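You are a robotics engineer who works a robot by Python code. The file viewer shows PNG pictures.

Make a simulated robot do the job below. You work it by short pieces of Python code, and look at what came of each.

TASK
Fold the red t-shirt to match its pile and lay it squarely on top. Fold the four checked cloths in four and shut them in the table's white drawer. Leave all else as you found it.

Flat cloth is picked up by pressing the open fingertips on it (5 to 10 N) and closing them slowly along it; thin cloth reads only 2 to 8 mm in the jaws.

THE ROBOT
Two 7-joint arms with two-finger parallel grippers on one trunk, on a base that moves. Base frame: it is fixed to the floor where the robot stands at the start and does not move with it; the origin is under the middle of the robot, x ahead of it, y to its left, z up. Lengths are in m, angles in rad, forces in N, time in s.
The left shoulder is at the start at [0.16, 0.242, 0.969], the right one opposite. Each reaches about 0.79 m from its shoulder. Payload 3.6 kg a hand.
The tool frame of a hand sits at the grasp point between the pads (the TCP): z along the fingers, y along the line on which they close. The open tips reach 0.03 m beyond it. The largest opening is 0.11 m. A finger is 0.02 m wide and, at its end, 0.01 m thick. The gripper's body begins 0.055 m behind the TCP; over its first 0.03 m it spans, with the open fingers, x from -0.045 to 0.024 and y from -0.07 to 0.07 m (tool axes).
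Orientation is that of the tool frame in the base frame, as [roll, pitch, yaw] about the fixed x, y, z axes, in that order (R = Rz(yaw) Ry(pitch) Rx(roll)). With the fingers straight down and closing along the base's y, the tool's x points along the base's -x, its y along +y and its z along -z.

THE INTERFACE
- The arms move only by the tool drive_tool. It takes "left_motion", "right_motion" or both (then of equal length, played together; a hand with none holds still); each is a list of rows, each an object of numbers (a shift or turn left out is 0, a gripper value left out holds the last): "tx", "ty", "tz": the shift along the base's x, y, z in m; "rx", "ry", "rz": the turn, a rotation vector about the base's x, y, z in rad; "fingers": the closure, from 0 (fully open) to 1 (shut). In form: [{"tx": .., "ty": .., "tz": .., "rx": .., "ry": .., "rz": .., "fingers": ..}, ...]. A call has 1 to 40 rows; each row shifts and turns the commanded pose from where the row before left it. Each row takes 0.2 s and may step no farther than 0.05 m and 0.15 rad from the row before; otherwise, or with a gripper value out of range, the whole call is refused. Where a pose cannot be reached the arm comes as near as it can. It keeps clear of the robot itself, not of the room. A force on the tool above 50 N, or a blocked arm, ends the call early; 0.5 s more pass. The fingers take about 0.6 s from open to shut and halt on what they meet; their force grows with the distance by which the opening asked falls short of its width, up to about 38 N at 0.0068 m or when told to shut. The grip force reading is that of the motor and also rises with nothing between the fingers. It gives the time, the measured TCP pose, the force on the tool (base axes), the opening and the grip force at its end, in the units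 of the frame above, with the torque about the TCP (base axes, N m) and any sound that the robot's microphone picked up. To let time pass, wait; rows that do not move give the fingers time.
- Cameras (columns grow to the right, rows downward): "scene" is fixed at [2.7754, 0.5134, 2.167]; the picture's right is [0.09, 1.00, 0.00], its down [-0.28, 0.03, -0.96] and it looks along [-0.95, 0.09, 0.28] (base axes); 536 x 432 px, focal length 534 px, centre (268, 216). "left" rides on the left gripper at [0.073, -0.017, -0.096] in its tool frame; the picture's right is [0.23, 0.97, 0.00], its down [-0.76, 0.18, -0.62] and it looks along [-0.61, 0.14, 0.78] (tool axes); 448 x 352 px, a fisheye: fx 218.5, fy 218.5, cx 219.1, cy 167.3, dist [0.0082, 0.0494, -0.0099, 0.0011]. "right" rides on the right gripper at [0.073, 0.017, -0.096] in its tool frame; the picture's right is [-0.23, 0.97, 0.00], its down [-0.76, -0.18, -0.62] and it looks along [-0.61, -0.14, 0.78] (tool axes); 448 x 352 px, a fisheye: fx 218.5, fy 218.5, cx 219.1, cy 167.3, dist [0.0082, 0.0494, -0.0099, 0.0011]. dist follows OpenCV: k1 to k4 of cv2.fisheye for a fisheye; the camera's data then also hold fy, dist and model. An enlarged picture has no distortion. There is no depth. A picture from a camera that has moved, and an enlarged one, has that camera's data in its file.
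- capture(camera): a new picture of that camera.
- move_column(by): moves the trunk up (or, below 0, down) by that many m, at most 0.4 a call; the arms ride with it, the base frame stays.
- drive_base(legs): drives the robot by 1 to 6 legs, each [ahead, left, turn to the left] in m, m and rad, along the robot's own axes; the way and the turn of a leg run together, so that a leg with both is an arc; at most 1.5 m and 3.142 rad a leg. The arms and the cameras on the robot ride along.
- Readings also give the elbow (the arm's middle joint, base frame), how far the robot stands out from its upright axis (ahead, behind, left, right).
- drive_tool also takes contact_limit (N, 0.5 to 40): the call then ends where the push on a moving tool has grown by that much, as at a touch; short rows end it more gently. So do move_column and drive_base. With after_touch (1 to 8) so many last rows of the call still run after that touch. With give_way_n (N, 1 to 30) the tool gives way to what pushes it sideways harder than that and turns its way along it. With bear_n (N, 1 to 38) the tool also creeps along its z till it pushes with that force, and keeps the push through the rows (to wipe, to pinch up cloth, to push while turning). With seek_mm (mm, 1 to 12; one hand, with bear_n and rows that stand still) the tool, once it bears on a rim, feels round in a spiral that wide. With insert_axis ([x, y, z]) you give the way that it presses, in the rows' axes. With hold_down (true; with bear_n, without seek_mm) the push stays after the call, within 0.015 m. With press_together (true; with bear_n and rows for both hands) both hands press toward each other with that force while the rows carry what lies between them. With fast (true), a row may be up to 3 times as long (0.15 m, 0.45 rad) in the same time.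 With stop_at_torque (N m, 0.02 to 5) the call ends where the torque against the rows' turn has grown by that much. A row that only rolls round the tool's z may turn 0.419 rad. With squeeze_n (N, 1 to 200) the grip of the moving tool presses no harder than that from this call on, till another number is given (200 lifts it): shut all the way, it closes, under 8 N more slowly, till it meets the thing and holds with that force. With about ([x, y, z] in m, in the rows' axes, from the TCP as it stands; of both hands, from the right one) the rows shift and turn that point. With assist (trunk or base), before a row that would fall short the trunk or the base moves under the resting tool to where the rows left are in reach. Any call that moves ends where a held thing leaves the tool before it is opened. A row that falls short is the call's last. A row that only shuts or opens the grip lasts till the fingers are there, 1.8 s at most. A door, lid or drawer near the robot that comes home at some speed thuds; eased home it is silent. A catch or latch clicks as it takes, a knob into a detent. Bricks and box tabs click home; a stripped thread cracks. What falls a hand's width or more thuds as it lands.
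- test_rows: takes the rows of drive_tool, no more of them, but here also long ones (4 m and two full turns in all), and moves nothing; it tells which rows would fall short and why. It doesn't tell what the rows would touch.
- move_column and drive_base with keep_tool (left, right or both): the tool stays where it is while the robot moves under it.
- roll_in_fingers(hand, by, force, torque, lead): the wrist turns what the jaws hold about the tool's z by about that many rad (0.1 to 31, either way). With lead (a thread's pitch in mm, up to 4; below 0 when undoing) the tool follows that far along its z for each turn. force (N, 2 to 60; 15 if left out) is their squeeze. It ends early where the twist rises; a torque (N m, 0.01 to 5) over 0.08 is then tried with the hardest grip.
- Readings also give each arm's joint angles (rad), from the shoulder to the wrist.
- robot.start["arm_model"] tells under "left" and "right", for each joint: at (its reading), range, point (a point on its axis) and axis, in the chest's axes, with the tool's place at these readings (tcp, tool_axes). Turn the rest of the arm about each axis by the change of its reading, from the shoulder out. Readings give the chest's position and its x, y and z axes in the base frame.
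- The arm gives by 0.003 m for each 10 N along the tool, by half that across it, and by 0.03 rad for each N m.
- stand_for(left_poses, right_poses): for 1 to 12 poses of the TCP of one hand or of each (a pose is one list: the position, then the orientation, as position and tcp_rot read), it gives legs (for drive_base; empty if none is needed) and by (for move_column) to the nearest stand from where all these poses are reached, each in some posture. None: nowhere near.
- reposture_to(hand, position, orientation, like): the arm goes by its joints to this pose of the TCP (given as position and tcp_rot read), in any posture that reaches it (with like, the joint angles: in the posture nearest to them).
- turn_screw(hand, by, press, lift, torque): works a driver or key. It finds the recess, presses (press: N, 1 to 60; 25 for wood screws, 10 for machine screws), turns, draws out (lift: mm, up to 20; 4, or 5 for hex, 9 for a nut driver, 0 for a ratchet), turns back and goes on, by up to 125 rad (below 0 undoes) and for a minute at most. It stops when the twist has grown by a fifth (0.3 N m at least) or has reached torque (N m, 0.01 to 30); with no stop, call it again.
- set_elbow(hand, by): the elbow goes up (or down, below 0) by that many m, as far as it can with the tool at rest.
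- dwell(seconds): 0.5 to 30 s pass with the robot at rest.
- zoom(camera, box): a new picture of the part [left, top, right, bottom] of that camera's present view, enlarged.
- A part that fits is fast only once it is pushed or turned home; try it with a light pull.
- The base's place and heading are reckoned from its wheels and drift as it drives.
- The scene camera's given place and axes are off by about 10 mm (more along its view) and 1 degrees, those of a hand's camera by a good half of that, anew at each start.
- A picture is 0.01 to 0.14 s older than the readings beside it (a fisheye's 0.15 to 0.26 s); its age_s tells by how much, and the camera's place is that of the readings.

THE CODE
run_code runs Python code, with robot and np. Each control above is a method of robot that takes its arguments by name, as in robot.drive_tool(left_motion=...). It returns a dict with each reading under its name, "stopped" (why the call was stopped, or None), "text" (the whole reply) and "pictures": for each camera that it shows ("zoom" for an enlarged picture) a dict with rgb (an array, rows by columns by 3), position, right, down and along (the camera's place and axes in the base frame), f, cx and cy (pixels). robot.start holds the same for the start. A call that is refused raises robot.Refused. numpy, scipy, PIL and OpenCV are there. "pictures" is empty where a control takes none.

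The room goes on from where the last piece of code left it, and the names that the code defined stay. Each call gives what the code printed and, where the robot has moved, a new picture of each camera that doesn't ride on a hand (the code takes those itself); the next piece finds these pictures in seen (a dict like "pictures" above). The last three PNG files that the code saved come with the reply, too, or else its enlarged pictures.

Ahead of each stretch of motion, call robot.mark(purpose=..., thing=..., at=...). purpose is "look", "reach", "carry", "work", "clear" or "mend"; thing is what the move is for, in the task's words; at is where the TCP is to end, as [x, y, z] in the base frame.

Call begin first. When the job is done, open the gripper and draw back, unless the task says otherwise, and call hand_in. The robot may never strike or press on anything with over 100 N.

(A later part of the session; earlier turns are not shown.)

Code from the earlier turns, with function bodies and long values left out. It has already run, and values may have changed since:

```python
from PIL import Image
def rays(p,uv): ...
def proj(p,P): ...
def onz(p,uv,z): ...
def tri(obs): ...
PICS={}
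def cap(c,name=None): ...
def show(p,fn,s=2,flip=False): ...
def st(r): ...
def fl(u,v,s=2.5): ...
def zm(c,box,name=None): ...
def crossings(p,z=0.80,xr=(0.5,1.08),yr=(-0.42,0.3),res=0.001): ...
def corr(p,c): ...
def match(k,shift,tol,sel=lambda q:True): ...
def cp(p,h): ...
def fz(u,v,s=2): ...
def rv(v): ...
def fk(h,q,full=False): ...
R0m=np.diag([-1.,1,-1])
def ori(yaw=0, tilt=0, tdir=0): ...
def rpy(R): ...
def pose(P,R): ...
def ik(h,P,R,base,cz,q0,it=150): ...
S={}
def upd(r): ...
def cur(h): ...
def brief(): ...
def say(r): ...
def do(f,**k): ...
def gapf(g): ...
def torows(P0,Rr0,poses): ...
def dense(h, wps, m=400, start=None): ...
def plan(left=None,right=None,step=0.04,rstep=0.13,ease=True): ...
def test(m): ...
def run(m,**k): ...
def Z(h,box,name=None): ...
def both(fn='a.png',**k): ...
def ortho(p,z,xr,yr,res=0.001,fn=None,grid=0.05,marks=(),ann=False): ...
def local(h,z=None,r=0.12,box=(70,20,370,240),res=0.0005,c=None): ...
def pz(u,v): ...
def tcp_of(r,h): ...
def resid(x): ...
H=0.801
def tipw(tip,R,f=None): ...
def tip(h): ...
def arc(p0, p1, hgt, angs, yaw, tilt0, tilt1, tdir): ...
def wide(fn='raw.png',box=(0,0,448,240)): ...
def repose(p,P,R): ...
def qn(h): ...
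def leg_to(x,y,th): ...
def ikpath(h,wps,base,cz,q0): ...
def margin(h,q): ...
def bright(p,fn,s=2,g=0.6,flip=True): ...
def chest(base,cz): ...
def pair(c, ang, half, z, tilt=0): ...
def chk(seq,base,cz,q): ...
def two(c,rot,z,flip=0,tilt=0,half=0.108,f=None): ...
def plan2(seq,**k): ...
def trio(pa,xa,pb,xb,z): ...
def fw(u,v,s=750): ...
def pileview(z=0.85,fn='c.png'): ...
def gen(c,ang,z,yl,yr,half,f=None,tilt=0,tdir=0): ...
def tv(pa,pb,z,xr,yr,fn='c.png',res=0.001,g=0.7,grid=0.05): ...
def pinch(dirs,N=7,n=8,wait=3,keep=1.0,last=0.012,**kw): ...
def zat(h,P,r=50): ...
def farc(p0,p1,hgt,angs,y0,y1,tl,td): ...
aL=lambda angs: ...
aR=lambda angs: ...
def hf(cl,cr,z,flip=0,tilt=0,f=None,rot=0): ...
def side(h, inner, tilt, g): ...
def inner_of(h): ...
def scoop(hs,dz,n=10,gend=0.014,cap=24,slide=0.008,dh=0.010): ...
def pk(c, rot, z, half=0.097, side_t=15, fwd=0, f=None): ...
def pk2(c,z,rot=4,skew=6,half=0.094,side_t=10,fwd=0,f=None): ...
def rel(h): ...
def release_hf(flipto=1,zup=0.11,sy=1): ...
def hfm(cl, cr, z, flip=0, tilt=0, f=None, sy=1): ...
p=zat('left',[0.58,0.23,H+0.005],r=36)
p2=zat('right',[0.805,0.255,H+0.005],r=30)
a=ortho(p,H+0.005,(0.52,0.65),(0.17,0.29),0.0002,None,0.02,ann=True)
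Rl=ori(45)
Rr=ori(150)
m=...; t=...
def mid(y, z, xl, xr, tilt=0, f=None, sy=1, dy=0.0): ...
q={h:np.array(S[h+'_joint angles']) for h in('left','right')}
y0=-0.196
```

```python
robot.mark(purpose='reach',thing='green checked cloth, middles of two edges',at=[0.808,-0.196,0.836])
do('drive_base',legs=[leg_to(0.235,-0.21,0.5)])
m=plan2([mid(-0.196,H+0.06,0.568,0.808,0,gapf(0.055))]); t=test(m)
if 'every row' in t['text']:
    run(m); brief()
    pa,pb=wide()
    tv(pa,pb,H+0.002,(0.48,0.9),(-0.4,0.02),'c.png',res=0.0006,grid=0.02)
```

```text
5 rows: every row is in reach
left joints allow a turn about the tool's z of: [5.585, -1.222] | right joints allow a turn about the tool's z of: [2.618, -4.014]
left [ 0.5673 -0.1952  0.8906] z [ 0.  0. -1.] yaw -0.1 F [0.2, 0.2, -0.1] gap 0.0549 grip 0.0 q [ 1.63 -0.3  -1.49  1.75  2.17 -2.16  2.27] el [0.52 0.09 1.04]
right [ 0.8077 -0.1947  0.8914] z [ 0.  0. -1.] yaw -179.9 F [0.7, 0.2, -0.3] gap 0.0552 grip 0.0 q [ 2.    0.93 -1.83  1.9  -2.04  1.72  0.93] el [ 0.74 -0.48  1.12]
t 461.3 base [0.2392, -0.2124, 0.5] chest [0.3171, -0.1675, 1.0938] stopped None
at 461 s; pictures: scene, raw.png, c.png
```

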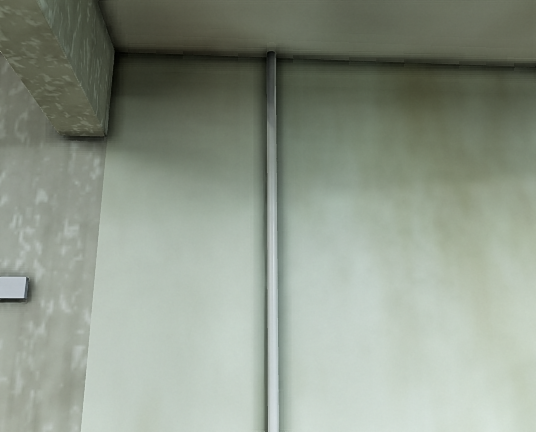

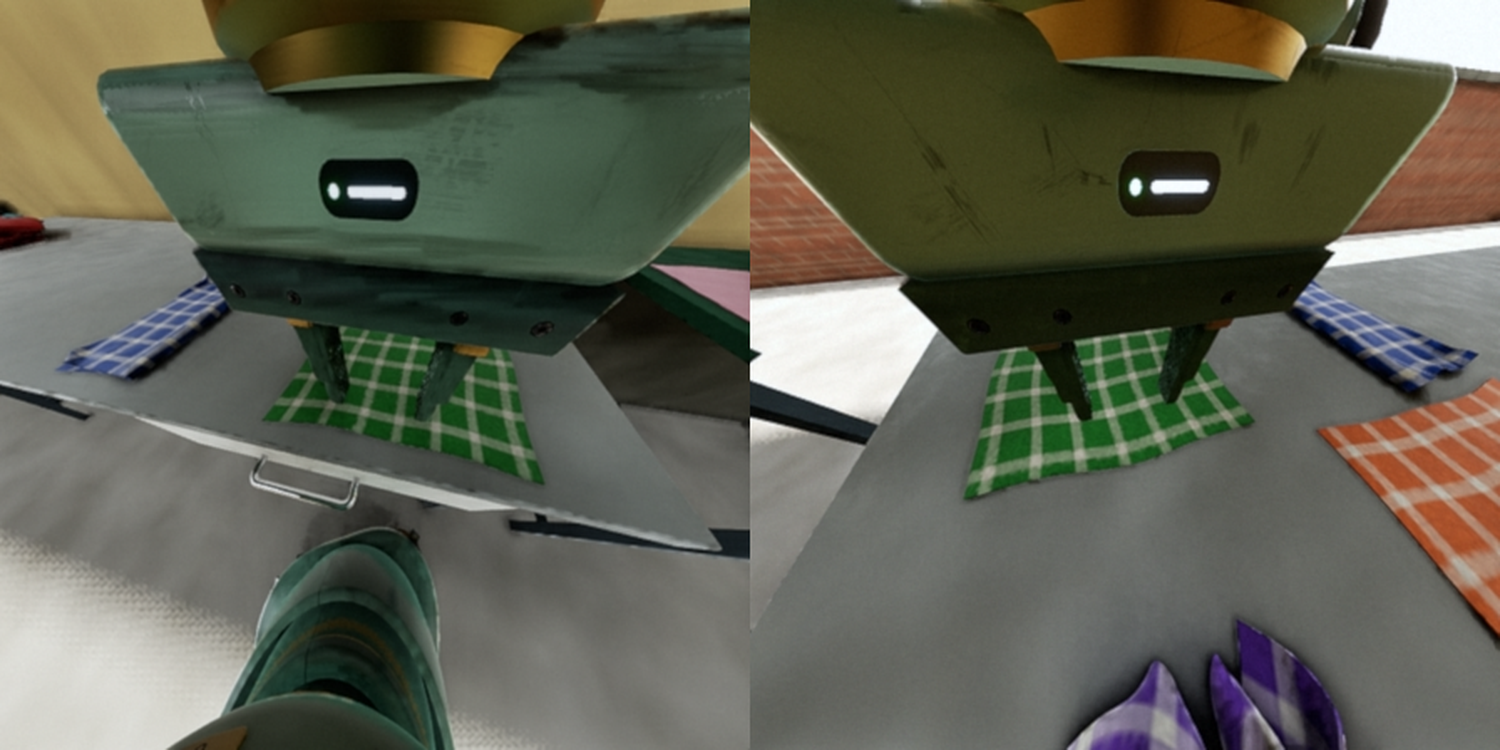

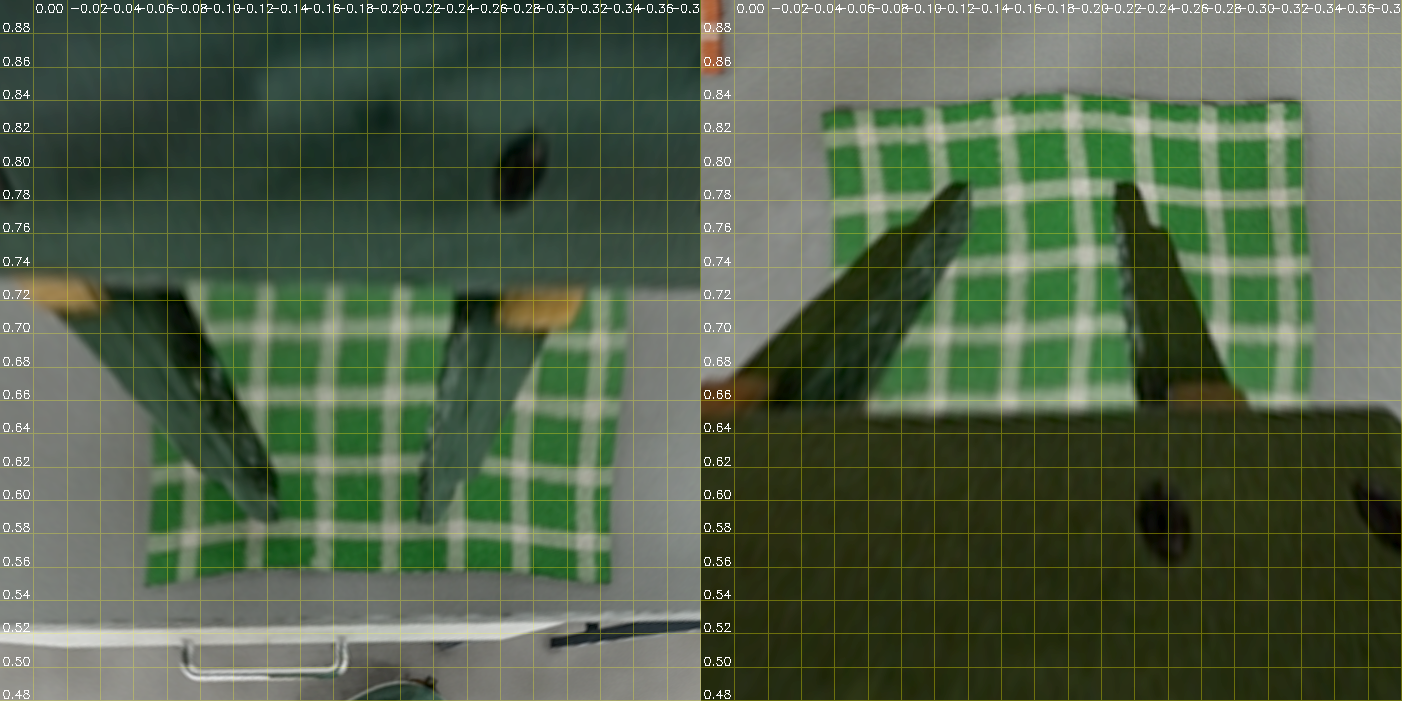

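```python
PICS['handleB']=pa
yc=-0.203
m=plan2([mid(yc,H+0.006,0.579,0.821,0,gapf(0.055),dy=-0.005)],step=0.025); t=test(m)
if 'every row' in t['text']:
    run(m)
    pinch({'left':None,'right':None},N=6,n=9,wait=2)
    brief()
    if min(S['left_finger_gap'],S['right_finger_gap'])>0.001:
        robot.mark(purpose='work',thing='green checked cloth: fold it in half',at=[0.82,-0.04,0.84])
        m=plan2([mid(yc,H+0.04,0.579,0.821,dy=-0.005),mid(yc+0.003,H+0.125,0.579,0.821,4,dy=-0.004)],step=0.03); t=test(m)
        if 'every row' in t['text']:
            run(m); brief()
            pa,pb=wide()
```

```text
4 rows: every row is in reach
left joints allow a turn about the tool's z of: [5.411, -1.047] | right joints allow a turn about the tool's z of: [2.443, -4.014]
left joints allow a turn about the tool's z of: [5.411, -1.047] | right joints allow a turn about the tool's z of: [2.443, -4.014]
left [ 0.5791 -0.2084  0.8338] z [-0. -0. -1.] yaw 0.1 F [0.0, 0.7, 7.1] gap 0.0024 grip 37.9 q [ 1.47 -0.32 -1.56  1.64  1.98 -2.11  2.16] el [0.51 0.07 0.99]
right [ 0.8209 -0.1977  0.8361] z [-0. -0. -1.] yaw -180.0 F [-0.3, 0.3, 5.8] gap 0.0026 grip 38.1 q [ 1.87  0.92 -1.84  1.82 -2.07  1.6   0.93] el [ 0.75 -0.47  1.09]
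t 471.4 base [0.2392, -0.2124, 0.5] chest [0.3159, -0.1676, 1.0947] stopped None
6 rows: every row is in reach
left joints allow a turn about the tool's z of: [5.585, -1.745] | right joints allow a turn about the tool's z of: [2.618, -3.84]
left [ 0.5792 -0.2019  0.9544] z [ 0.   -0.07 -1.  ] yaw -0.0 F [0.8, 0.3, 0.2] gap 0.0024 grip 38.0 q [ 1.76 -0.3  -1.36  1.71  2.3  -2.16  2.25] el [0.53 0.09 1.08]
right [ 0.8213 -0.1944  0.9531] z [-0.   -0.07 -1.  ] yaw 179.8 F [-0.4, 0.1, -1.0] gap 0.0024 grip 38.3 q [ 2.14  0.87 -1.83  1.8  -2.01  1.93  0.77] el [ 0.74 -0.46  1.15]
t 473.2 base [0.2392, -0.2124, 0.5] chest [0.3169, -0.1677, 1.094] stopped None
at 473 s; pictures: scene, raw.png
```

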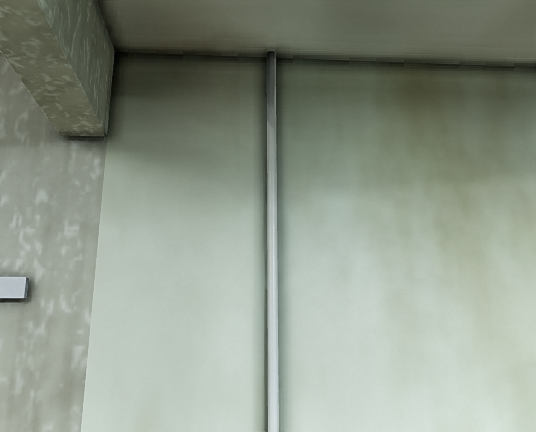

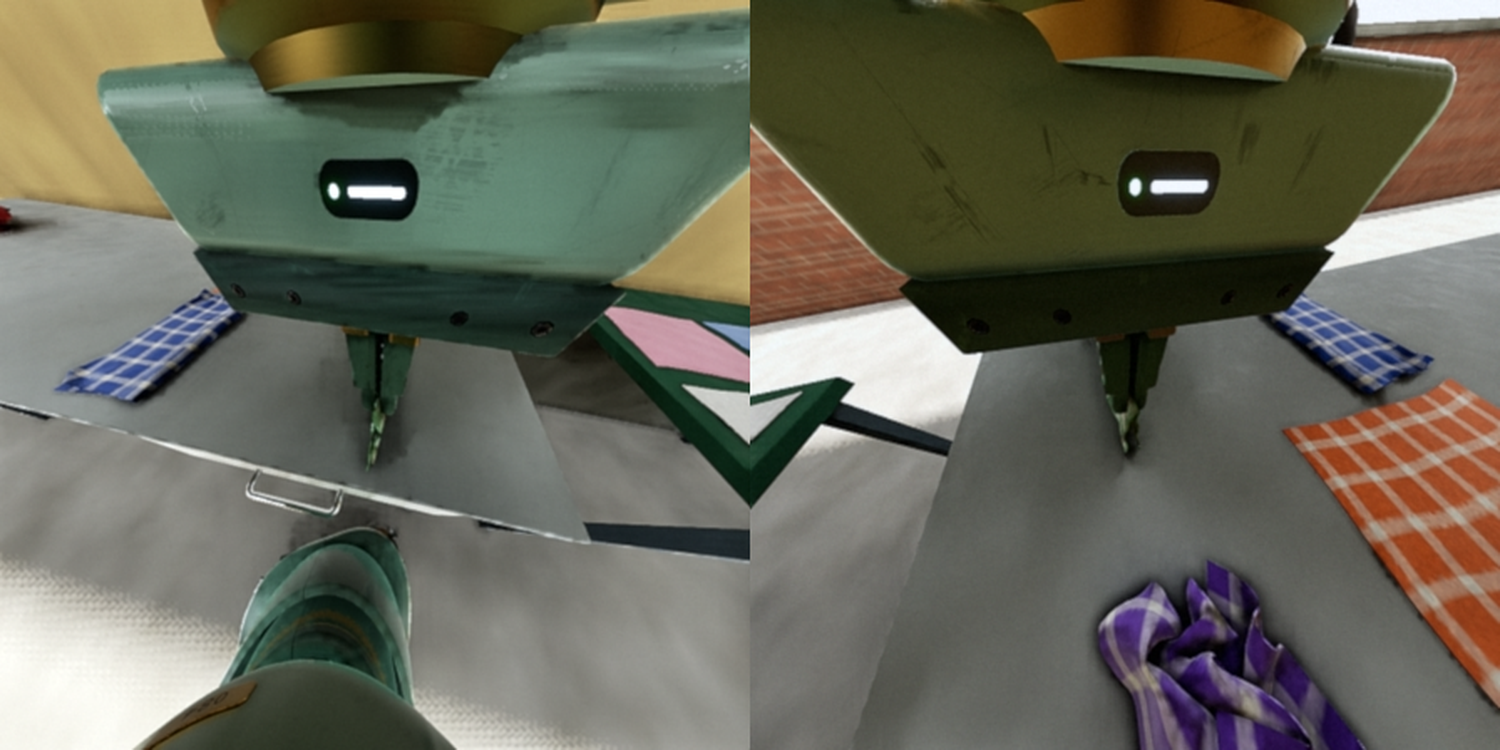

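```python
M=lambda d,z,tl,f=None: mid(yc+d,H+z,0.58,0.82,tl,f,dy=-0.003)
m=plan2([M(0.035,0.106,10),M(0.08,0.078,20),M(0.12,0.044,32),M(0.145,0.015,42)],step=0.025); t=test(m)
if 'every row' in t['text']:
    run(m); brief()
    pa,pb=wide()
    tv(pa,pb,H+0.005,(0.48,0.9),(-0.3,0.06),'c.png',res=0.0006)
```

```text
10 rows: every row is in reach
left joints allow a turn about the tool's z of: [4.887, -1.745] | right joints allow a turn about the tool's z of: [3.142, -3.142]
left [ 0.5807 -0.0406  0.8379] z [-0.   -0.67 -0.74] yaw 0.1 F [0.9, 0.9, 1.2] gap 0.0024 grip 37.9 q [ 0.9   0.33 -0.87  1.97  2.01 -1.93  1.4 ] el [0.35 0.22 0.86]
right [ 0.8199 -0.0359  0.8392] z [ 0.   -0.67 -0.74] yaw -179.8 F [-0.5, 0.4, -0.7] gap 0.0024 grip 37.8 q [ 1.76 -0.28 -2.42  0.36 -2.08  2.42  0.1 ] el [ 0.66 -0.14  1.05]
t 479.2 base [0.2392, -0.2124, 0.5] chest [0.3168, -0.1675, 1.0939] stopped None
at 479 s; pictures: scene, raw.png, c.png
```

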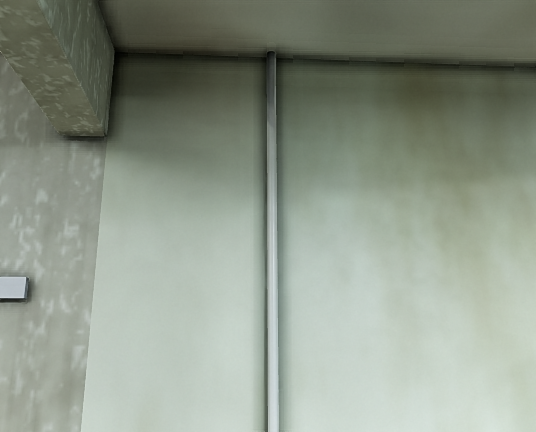

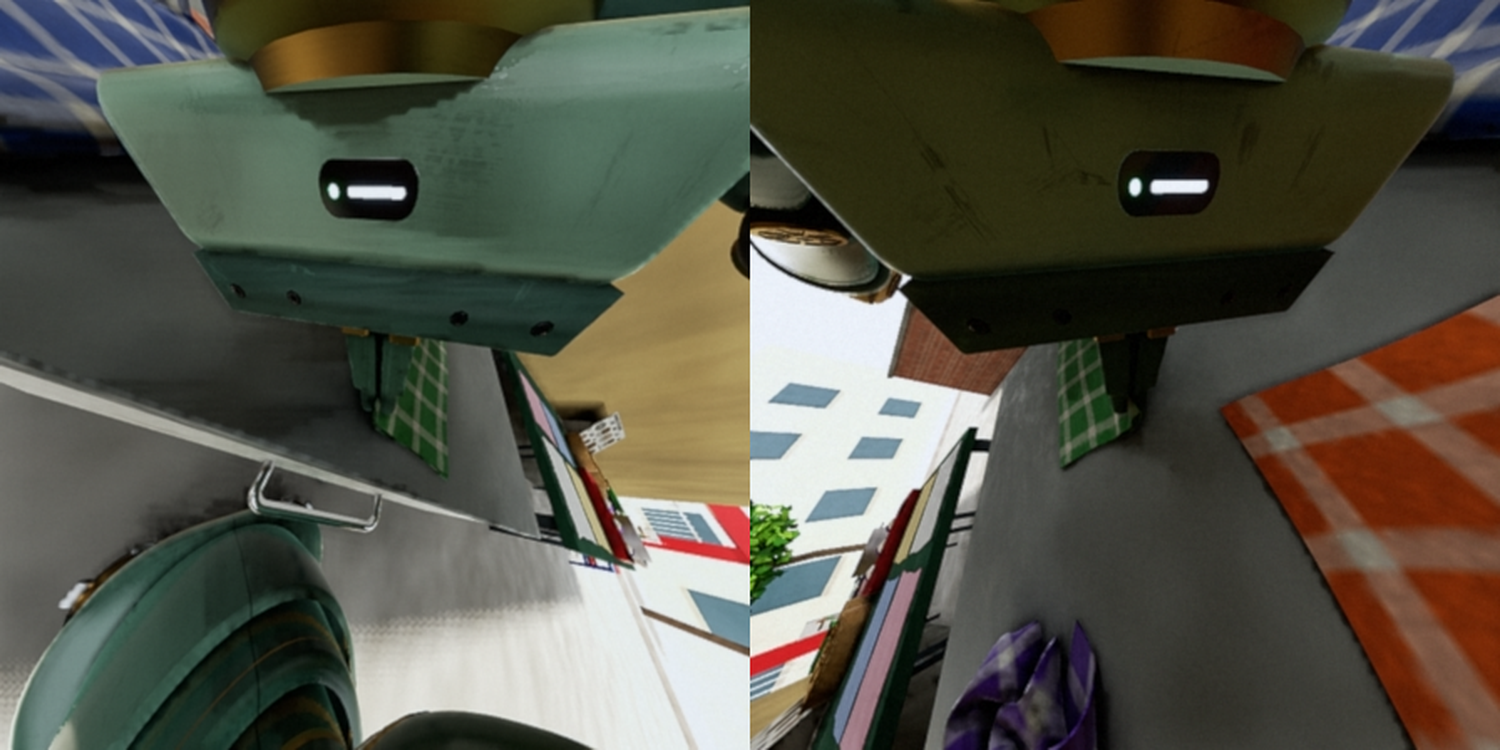

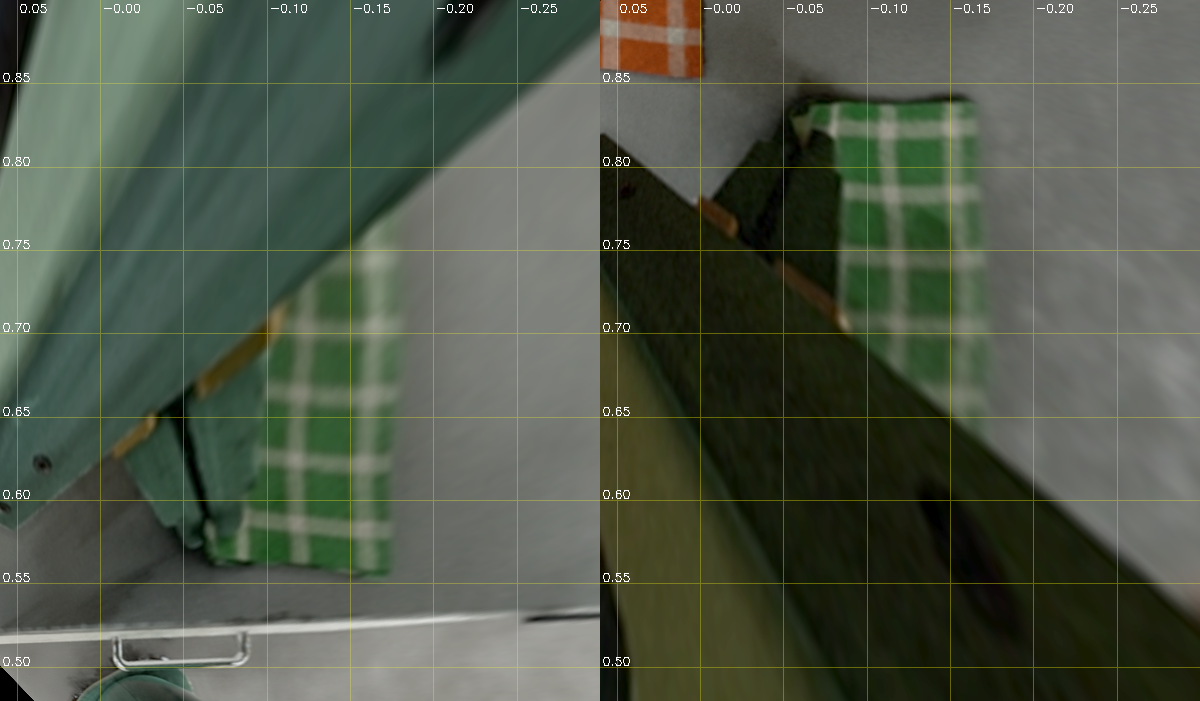

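```python
robot.mark(purpose='clear',thing='green checked cloth',at=[0.82,-0.02,0.95])
g=gapf(0.026)
m=plan2([M(0.141,0.022,42,g),M(0.16,0.026,38,g),M(0.185,0.045,28,g),M(0.18,0.12,5,gapf(0.05))],step=0.025); t=test(m)
if 'every row' in t['text']:
    run(m); brief()
    pa,pb=wide()
    tv(pa,pb,H+0.005,(0.48,0.9),(-0.3,0.06),'c.png',res=0.0006)
```

```text
8 rows: every row is in reach
left joints allow a turn about the tool's z of: [5.411, -2.094] | right joints allow a turn about the tool's z of: [2.618, -3.665]
left [ 0.5796 -0.0246  0.9513] z [ 0.   -0.09 -1.  ] yaw -0.2 F [0.3, 0.3, 0.2] gap 0.0499 grip 0.1 q [ 1.68  0.24 -1.27  2.01  2.39 -2.23  2.05] el [0.46 0.24 1.06]
right [ 0.8193 -0.017   0.9503] z [-0.   -0.09 -1.  ] yaw -179.9 F [0.8, -0.2, -0.7] gap 0.0504 grip 0.1 q [ 1.97  0.3  -1.68  1.22 -2.1   2.03  0.73] el [ 0.75 -0.28  1.14]
t 482.1 base [0.2392, -0.2124, 0.5] chest [0.3162, -0.1679, 1.0954] stopped None
at 482 s; pictures: scene, raw.png, c.png
```

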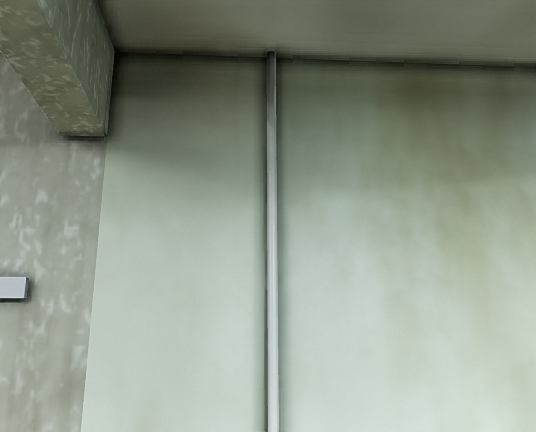

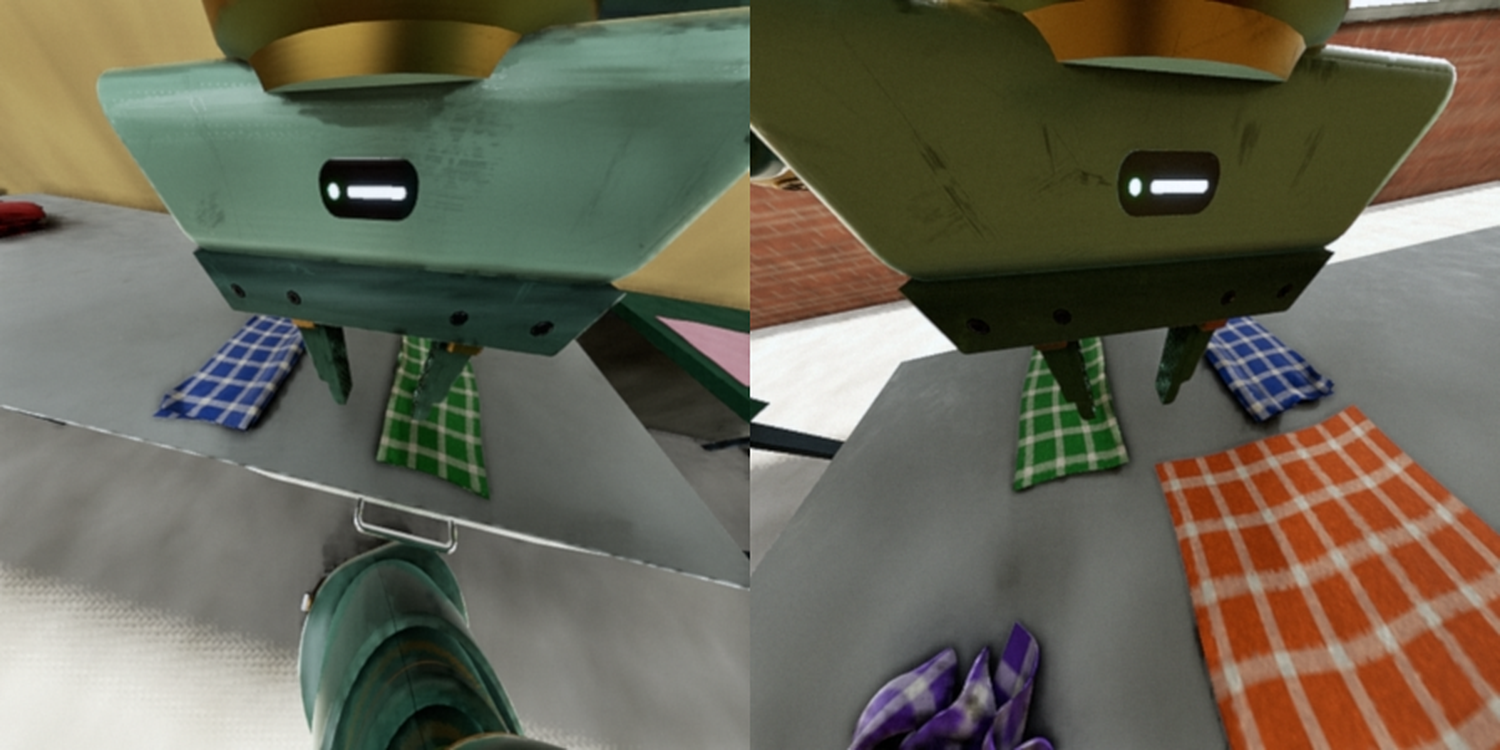

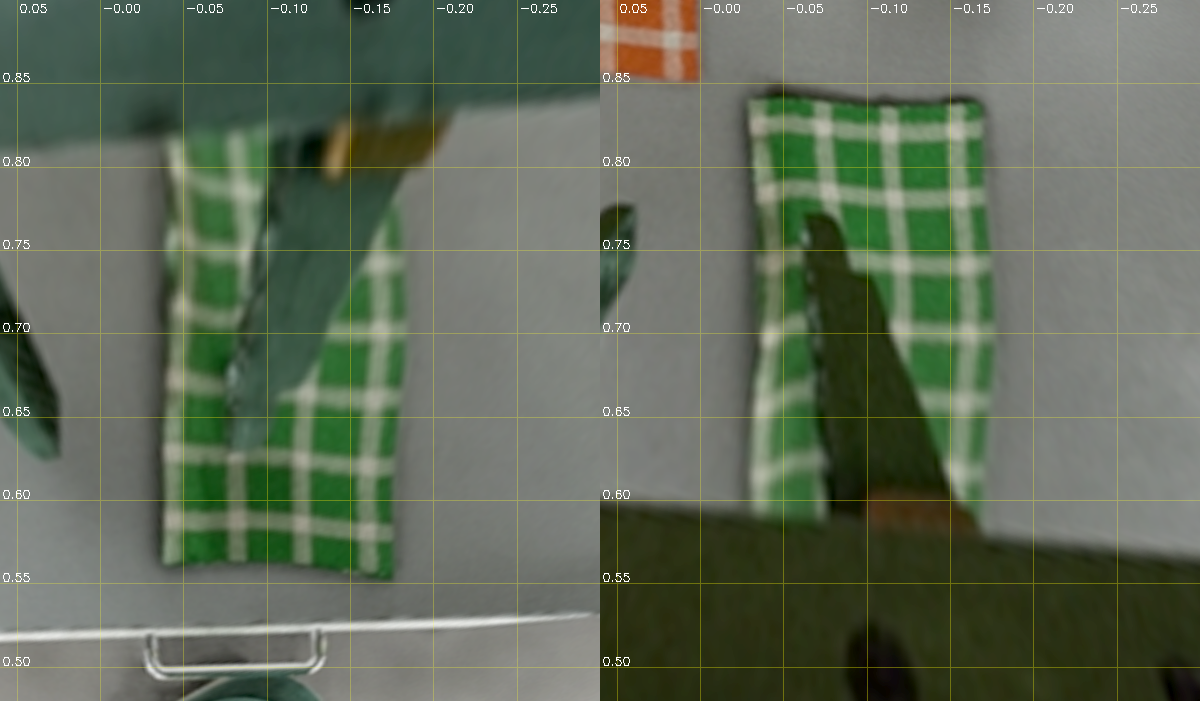

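```python
robot.mark(purpose='reach',thing='orange checked cloth, middles of two edges',at=[0.994,0.022,0.836])
do('drive_base',legs=[leg_to(0.315,0.142,0.02)])
do('move_column',by=-0.03)
def sbs(c,z,half,rot=0,tilt=0,tdir=0,f=None,lean=0):
    # hands side by side, closing along the direction rot; cameras outward; lean: hands lean apart
    a=np.radians(rot); n=np.array([-np.sin(a),np.cos(a)]); c=np.array(c,float)
    T=ori(0,tilt,tdir)@R0m.T
    return (tipw([*(c+half*n),z],T@ori(rot-90,lean,rot-90),f),tipw([*(c-half*n),z],T@ori(rot+90,lean,rot+90),f))
m=plan2([sbs((0.985,0.142),H+0.07,0.121,f=gapf(0.055))]); t=test(m)
if 'every row' in t['text']:
    run(m); brief()
    pa,pb=wide()
    tv(pa,pb,H+0.002,(0.8,1.2),(-0.05,0.35),'c.png',res=0.0005,grid=0.05)
```

```text
10 rows: every row is in reach
left joints allow a turn about the tool's z of: [2.967, -3.491] | right joints allow a turn about the tool's z of: [1.396, -4.712]
left [0.986  0.263  0.9007] z [-0.01  0.   -1.  ] yaw -89.8 F [0.2, 0.0, 0.5] gap 0.053 grip 0.1 q [ 1.86  0.19 -1.46  0.87  2.2  -2.05 -0.21] el [0.74 0.42 1.07]
right [0.9854 0.0213 0.9003] z [ 0. -0. -1.] yaw 90.0 F [0.4, -0.3, -0.2] gap 0.0534 grip 0.1 q [ 1.96  0.24 -1.69  0.92 -2.05  1.9   1.65] el [ 0.74 -0.14  1.09]
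t 488.9 base [0.3119, 0.1439, 0.007] chest [0.4146, 0.1447, 1.0659] stopped None
at 489 s; pictures: scene, raw.png, c.png
```

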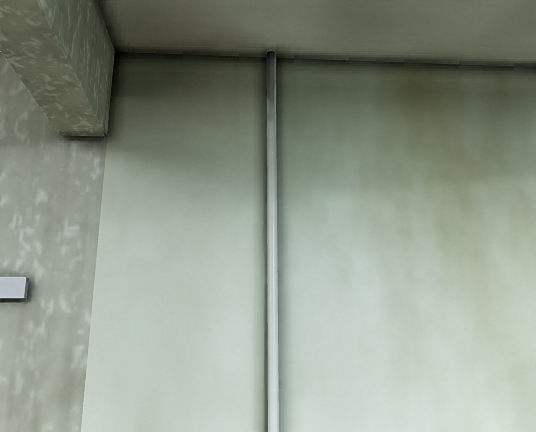

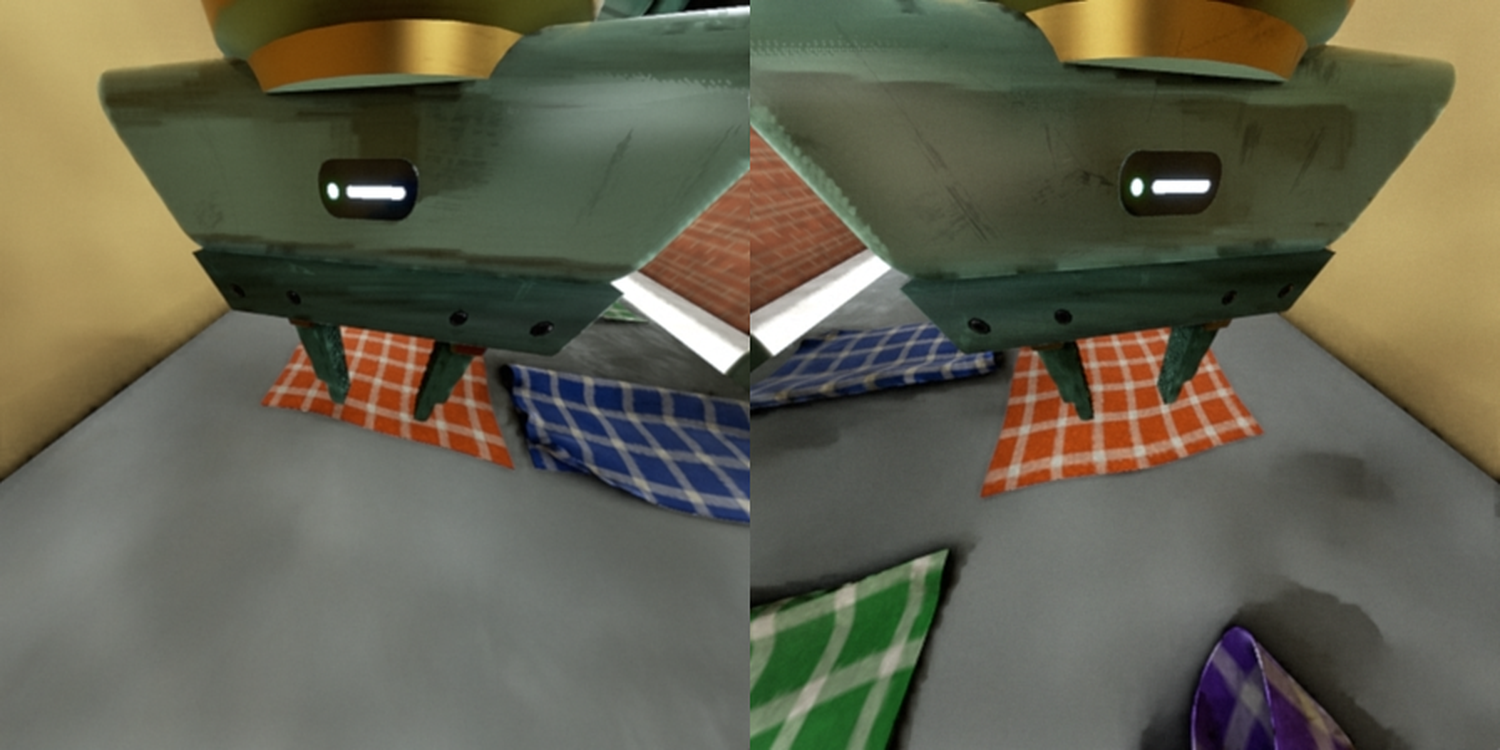

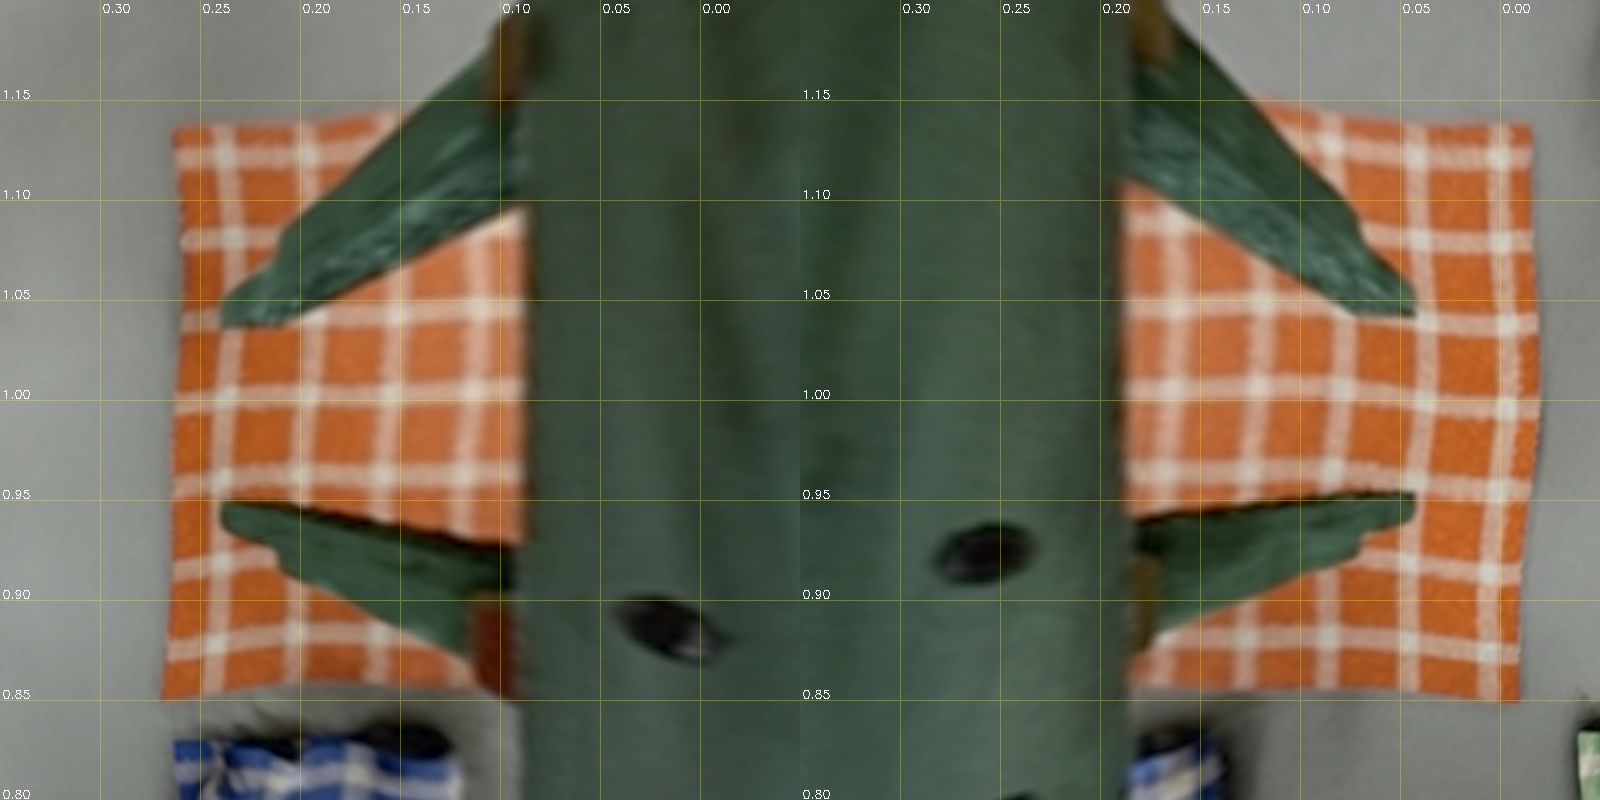

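```python
m=plan2([sbs((0.993,0.122),H+0.006,0.119,f=gapf(0.055))],step=0.025); t=test(m)
if 'every row' in t['text']:
    run(m)
    pinch({'left':None,'right':None},N=6,n=9,wait=2)
    brief()
    if min(S['left_finger_gap'],S['right_finger_gap'])>0.001:
        robot.mark(purpose='work',thing='orange checked cloth: fold it in half and bring it to the front',at=[0.82,0.47,0.84])
        m=plan2([sbs((0.992,0.122),H+0.04,0.119),sbs((0.98,0.122),H+0.13,0.119),sbs((0.90,0.13),H+0.175,0.119,rot=20),sbs((0.77,0.14),H+0.175,0.119,rot=60)],step=0.03); t=test(m)
        if 'every row' in t['text']:
            run(m); brief()
            pa,pb=wide()
```

```text
4 rows: every row is in reach
left joints allow a turn about the tool's z of: [2.618, -3.491] | right joints allow a turn about the tool's z of: [1.396, -4.712]
left joints allow a turn about the tool's z of: [2.618, -3.491] | right joints allow a turn about the tool's z of: [1.396, -4.712]
left [0.9928 0.2417 0.8341] z [ 0.01  0.   -1.  ] yaw -90.3 F [-0.2, -0.1, 4.9] gap 0.0026 grip 37.9 q [ 1.74  0.09 -1.46  0.74  2.02 -1.89 -0.33] el [0.74 0.39 1.03]
right [0.9927 0.0042 0.8359] z [-0.  0. -1.] yaw 90.2 F [0.1, 0.3, 6.9] gap 0.0026 grip 38.2 q [ 1.83  0.25 -1.68  0.87 -2.05  1.78  1.65] el [ 0.74 -0.14  1.05]
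t 494.0 base [0.3119, 0.1439, 0.007] chest [0.4135, 0.1449, 1.0661] stopped None
17 rows: every row is in reach
left joints allow a turn about the tool's z of: [5.411, -1.92] | right joints allow a turn about the tool's z of: [2.443, -4.014]
left [0.6676 0.1997 1.0033] z [ 0. -0. -1.] yaw -29.7 F [1.0, -0.1, 0.0] gap 0.0026 grip 38.3 q [ 2.48  0.41 -1.68  2.18  2.63 -1.64  1.65] el [0.67 0.49 1.23]
right [0.873  0.0793 1.003 ] z [ 0.01 -0.   -1.  ] yaw 149.6 F [0.5, -0.7, -0.5] gap 0.0026 grip 38.3 q [ 2.21  0.32 -1.67  1.44 -1.9   2.    0.99] el [ 0.72 -0.17  1.17]
t 498.0 base [0.3119, 0.1439, 0.007] chest [0.4146, 0.145, 1.0659] stopped None
at 498 s; pictures: scene, raw.png
```

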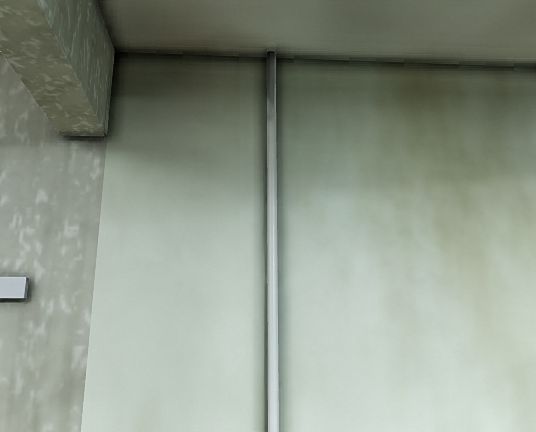

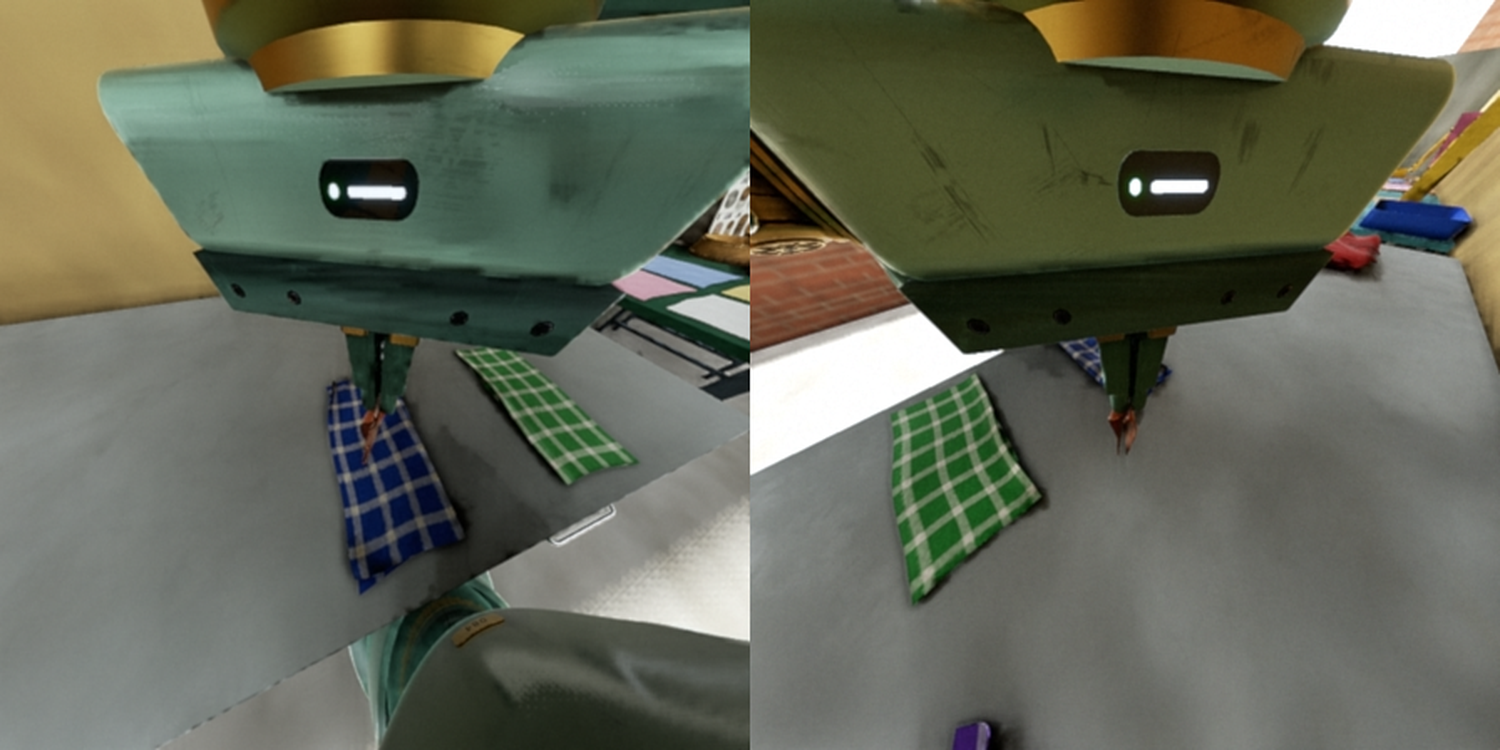

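```python
do('drive_base',legs=[leg_to(0.24,0.27,0.5)]); brief()
yc=0.305
M=lambda d,z,tl,f=None: mid(yc+d,H+z,0.568,0.806,tl,f)
m=plan2([M(0.04,0.165,0),M(0.0,0.128,3),M(0.035,0.106,10),M(0.08,0.078,20),M(0.12,0.044,30),M(0.145,0.015,38)],step=0.028); t=test(m)
if 'every row' in t['text']:
    run(m); brief()
    pa,pb=wide()
    tv(pa,pb,H+0.005,(0.48,0.9),(0.2,0.56),'c.png',res=0.0006)
```

```text
left [0.5265 0.4896 1.003 ] z [ 0. -0. -1.] yaw -0.9 F [0.5, 0.1, 0.1] gap 0.0026 grip 38.4 q [ 2.48  0.41 -1.68  2.18  2.63 -1.64  1.65] el [0.39 0.74 1.23]
right [0.7646 0.4835 1.0025] z [ 0.01 -0.   -1.  ] yaw 178.8 F [0.7, 0.1, -0.5] gap 0.0026 grip 38.4 q [ 2.21  0.32 -1.67  1.44 -1.9   2.    0.98] el [0.75 0.19 1.17]
t 501.4 base [0.2436, 0.2694, 0.506] chest [0.3306, 0.3197, 1.0658] stopped None
16 rows: every row is in reach
left joints allow a turn about the tool's z of: [5.061, -2.618] | right joints allow a turn about the tool's z of: [2.793, -3.316]
left [0.568  0.4679 0.8395] z [-0.   -0.61 -0.79] yaw -0.1 F [1.4, 0.6, 1.3] gap 0.0026 grip 38.2 q [ 1.77  0.62 -1.72  2.11  2.13 -1.06  1.1 ] el [0.39 0.81 1.03]
right [0.8064 0.4675 0.84  ] z [ 0.   -0.61 -0.79] yaw -179.6 F [-0.4, 0.2, 0.1] gap 0.0026 grip 37.6 q [ 1.96 -0.16 -2.25  0.73 -2.01  2.34  0.39] el [0.7  0.33 1.07]
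t 505.8 base [0.2438, 0.2692, 0.506] chest [0.3311, 0.3193, 1.0658] stopped None
at 506 s; pictures: scene, raw.png, c.png
```

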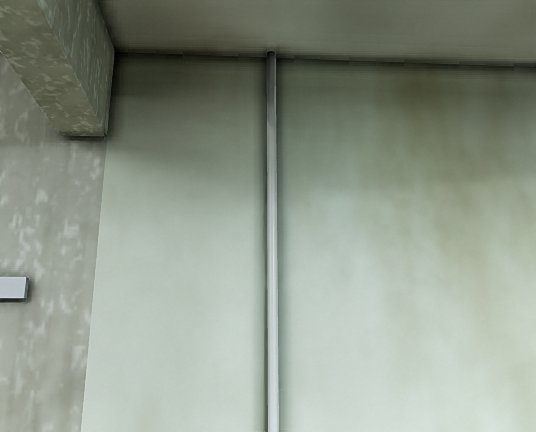

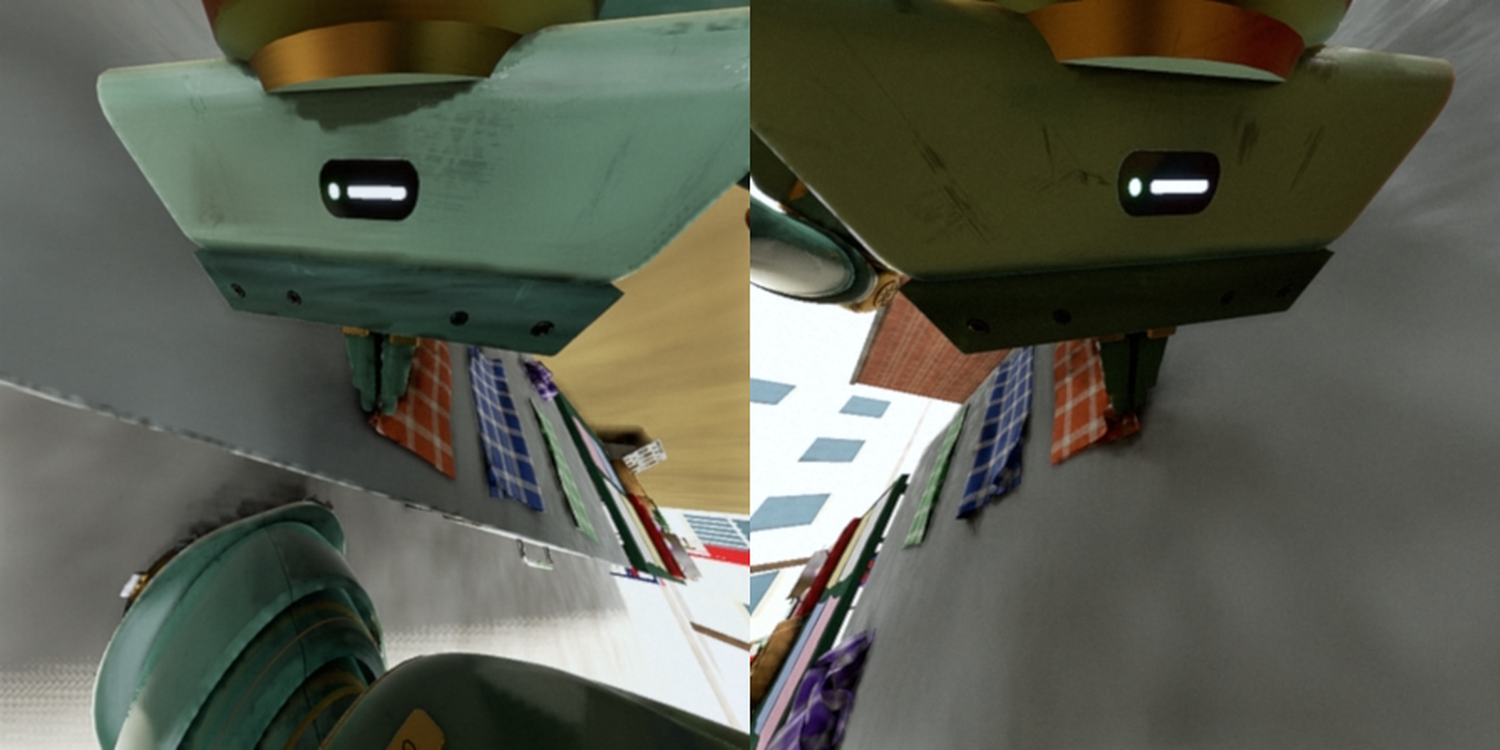

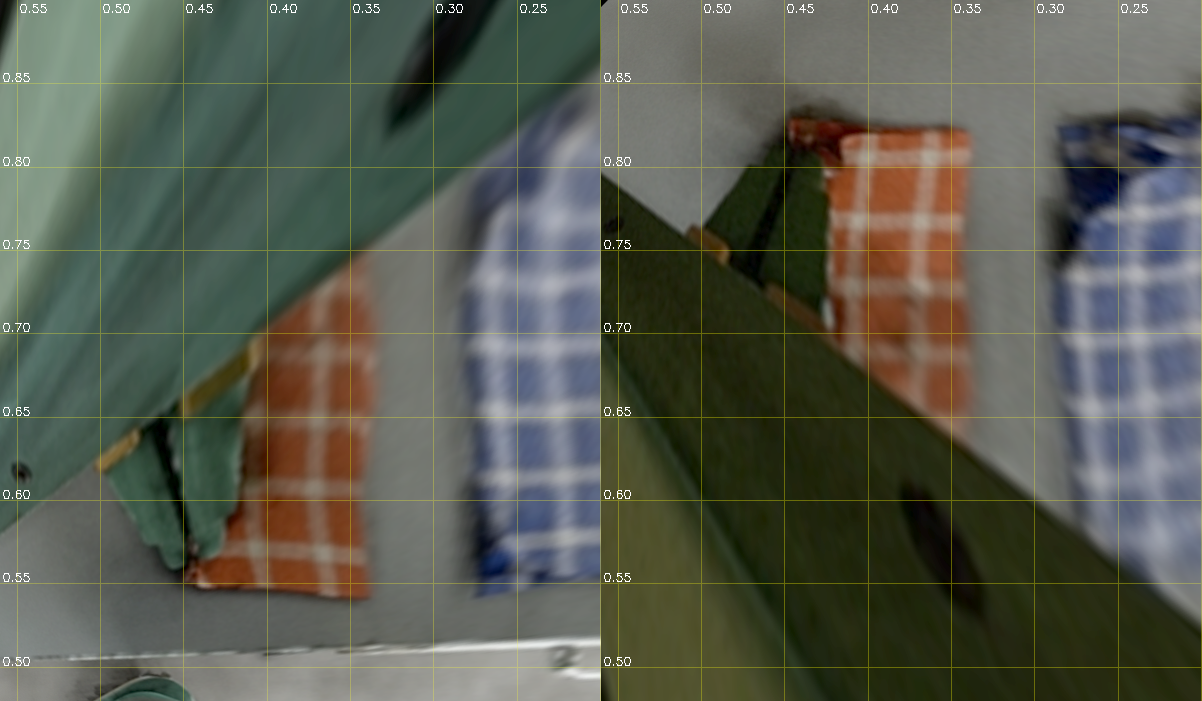

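```python
robot.mark(purpose='clear',thing='orange checked cloth',at=[0.81,0.485,0.98])
g=gapf(0.026)
m=plan2([M(0.141,0.022,38,g),M(0.16,0.026,36,g),M(0.185,0.045,26,g),M(0.17,0.15,3,gapf(0.05))],step=0.025); t=test(m)
if 'every row' in t['text']:
    run(m); brief()
    pa,pb=wide()
    tv(pa,pb,H+0.005,(0.48,0.9),(0.1,0.56),'c.png',res=0.0006)
    p=zat('right',[0.80,0.26,H+0.01],r=22); bright(p,'b.png',s=1.6,g=0.55)
```

```text
9 rows: every row is in reach
left joints allow a turn about the tool's z of: [5.411, -1.92] | right joints allow a turn about the tool's z of: [2.269, -3.84]
left [0.5678 0.4759 0.9805] z [-0.   -0.05 -1.  ] yaw -0.2 F [0.0, 0.4, 0.3] gap 0.0486 grip 0.0 q [ 2.42  0.33 -1.75  2.06  2.54 -1.54  1.56] el [0.42 0.73 1.22]
right [0.806  0.4763 0.9803] z [-0.   -0.06 -1.  ] yaw 179.9 F [0.3, 0.1, -0.5] gap 0.0486 grip 0.0 q [ 2.19  0.3  -1.76  1.29 -1.9   2.    0.81] el [0.75 0.2  1.16]
t 508.1 base [0.2438, 0.2692, 0.506] chest [0.3312, 0.3194, 1.0658] stopped None
at 508 s; pictures: scene, raw.png, c.png, b.png
```

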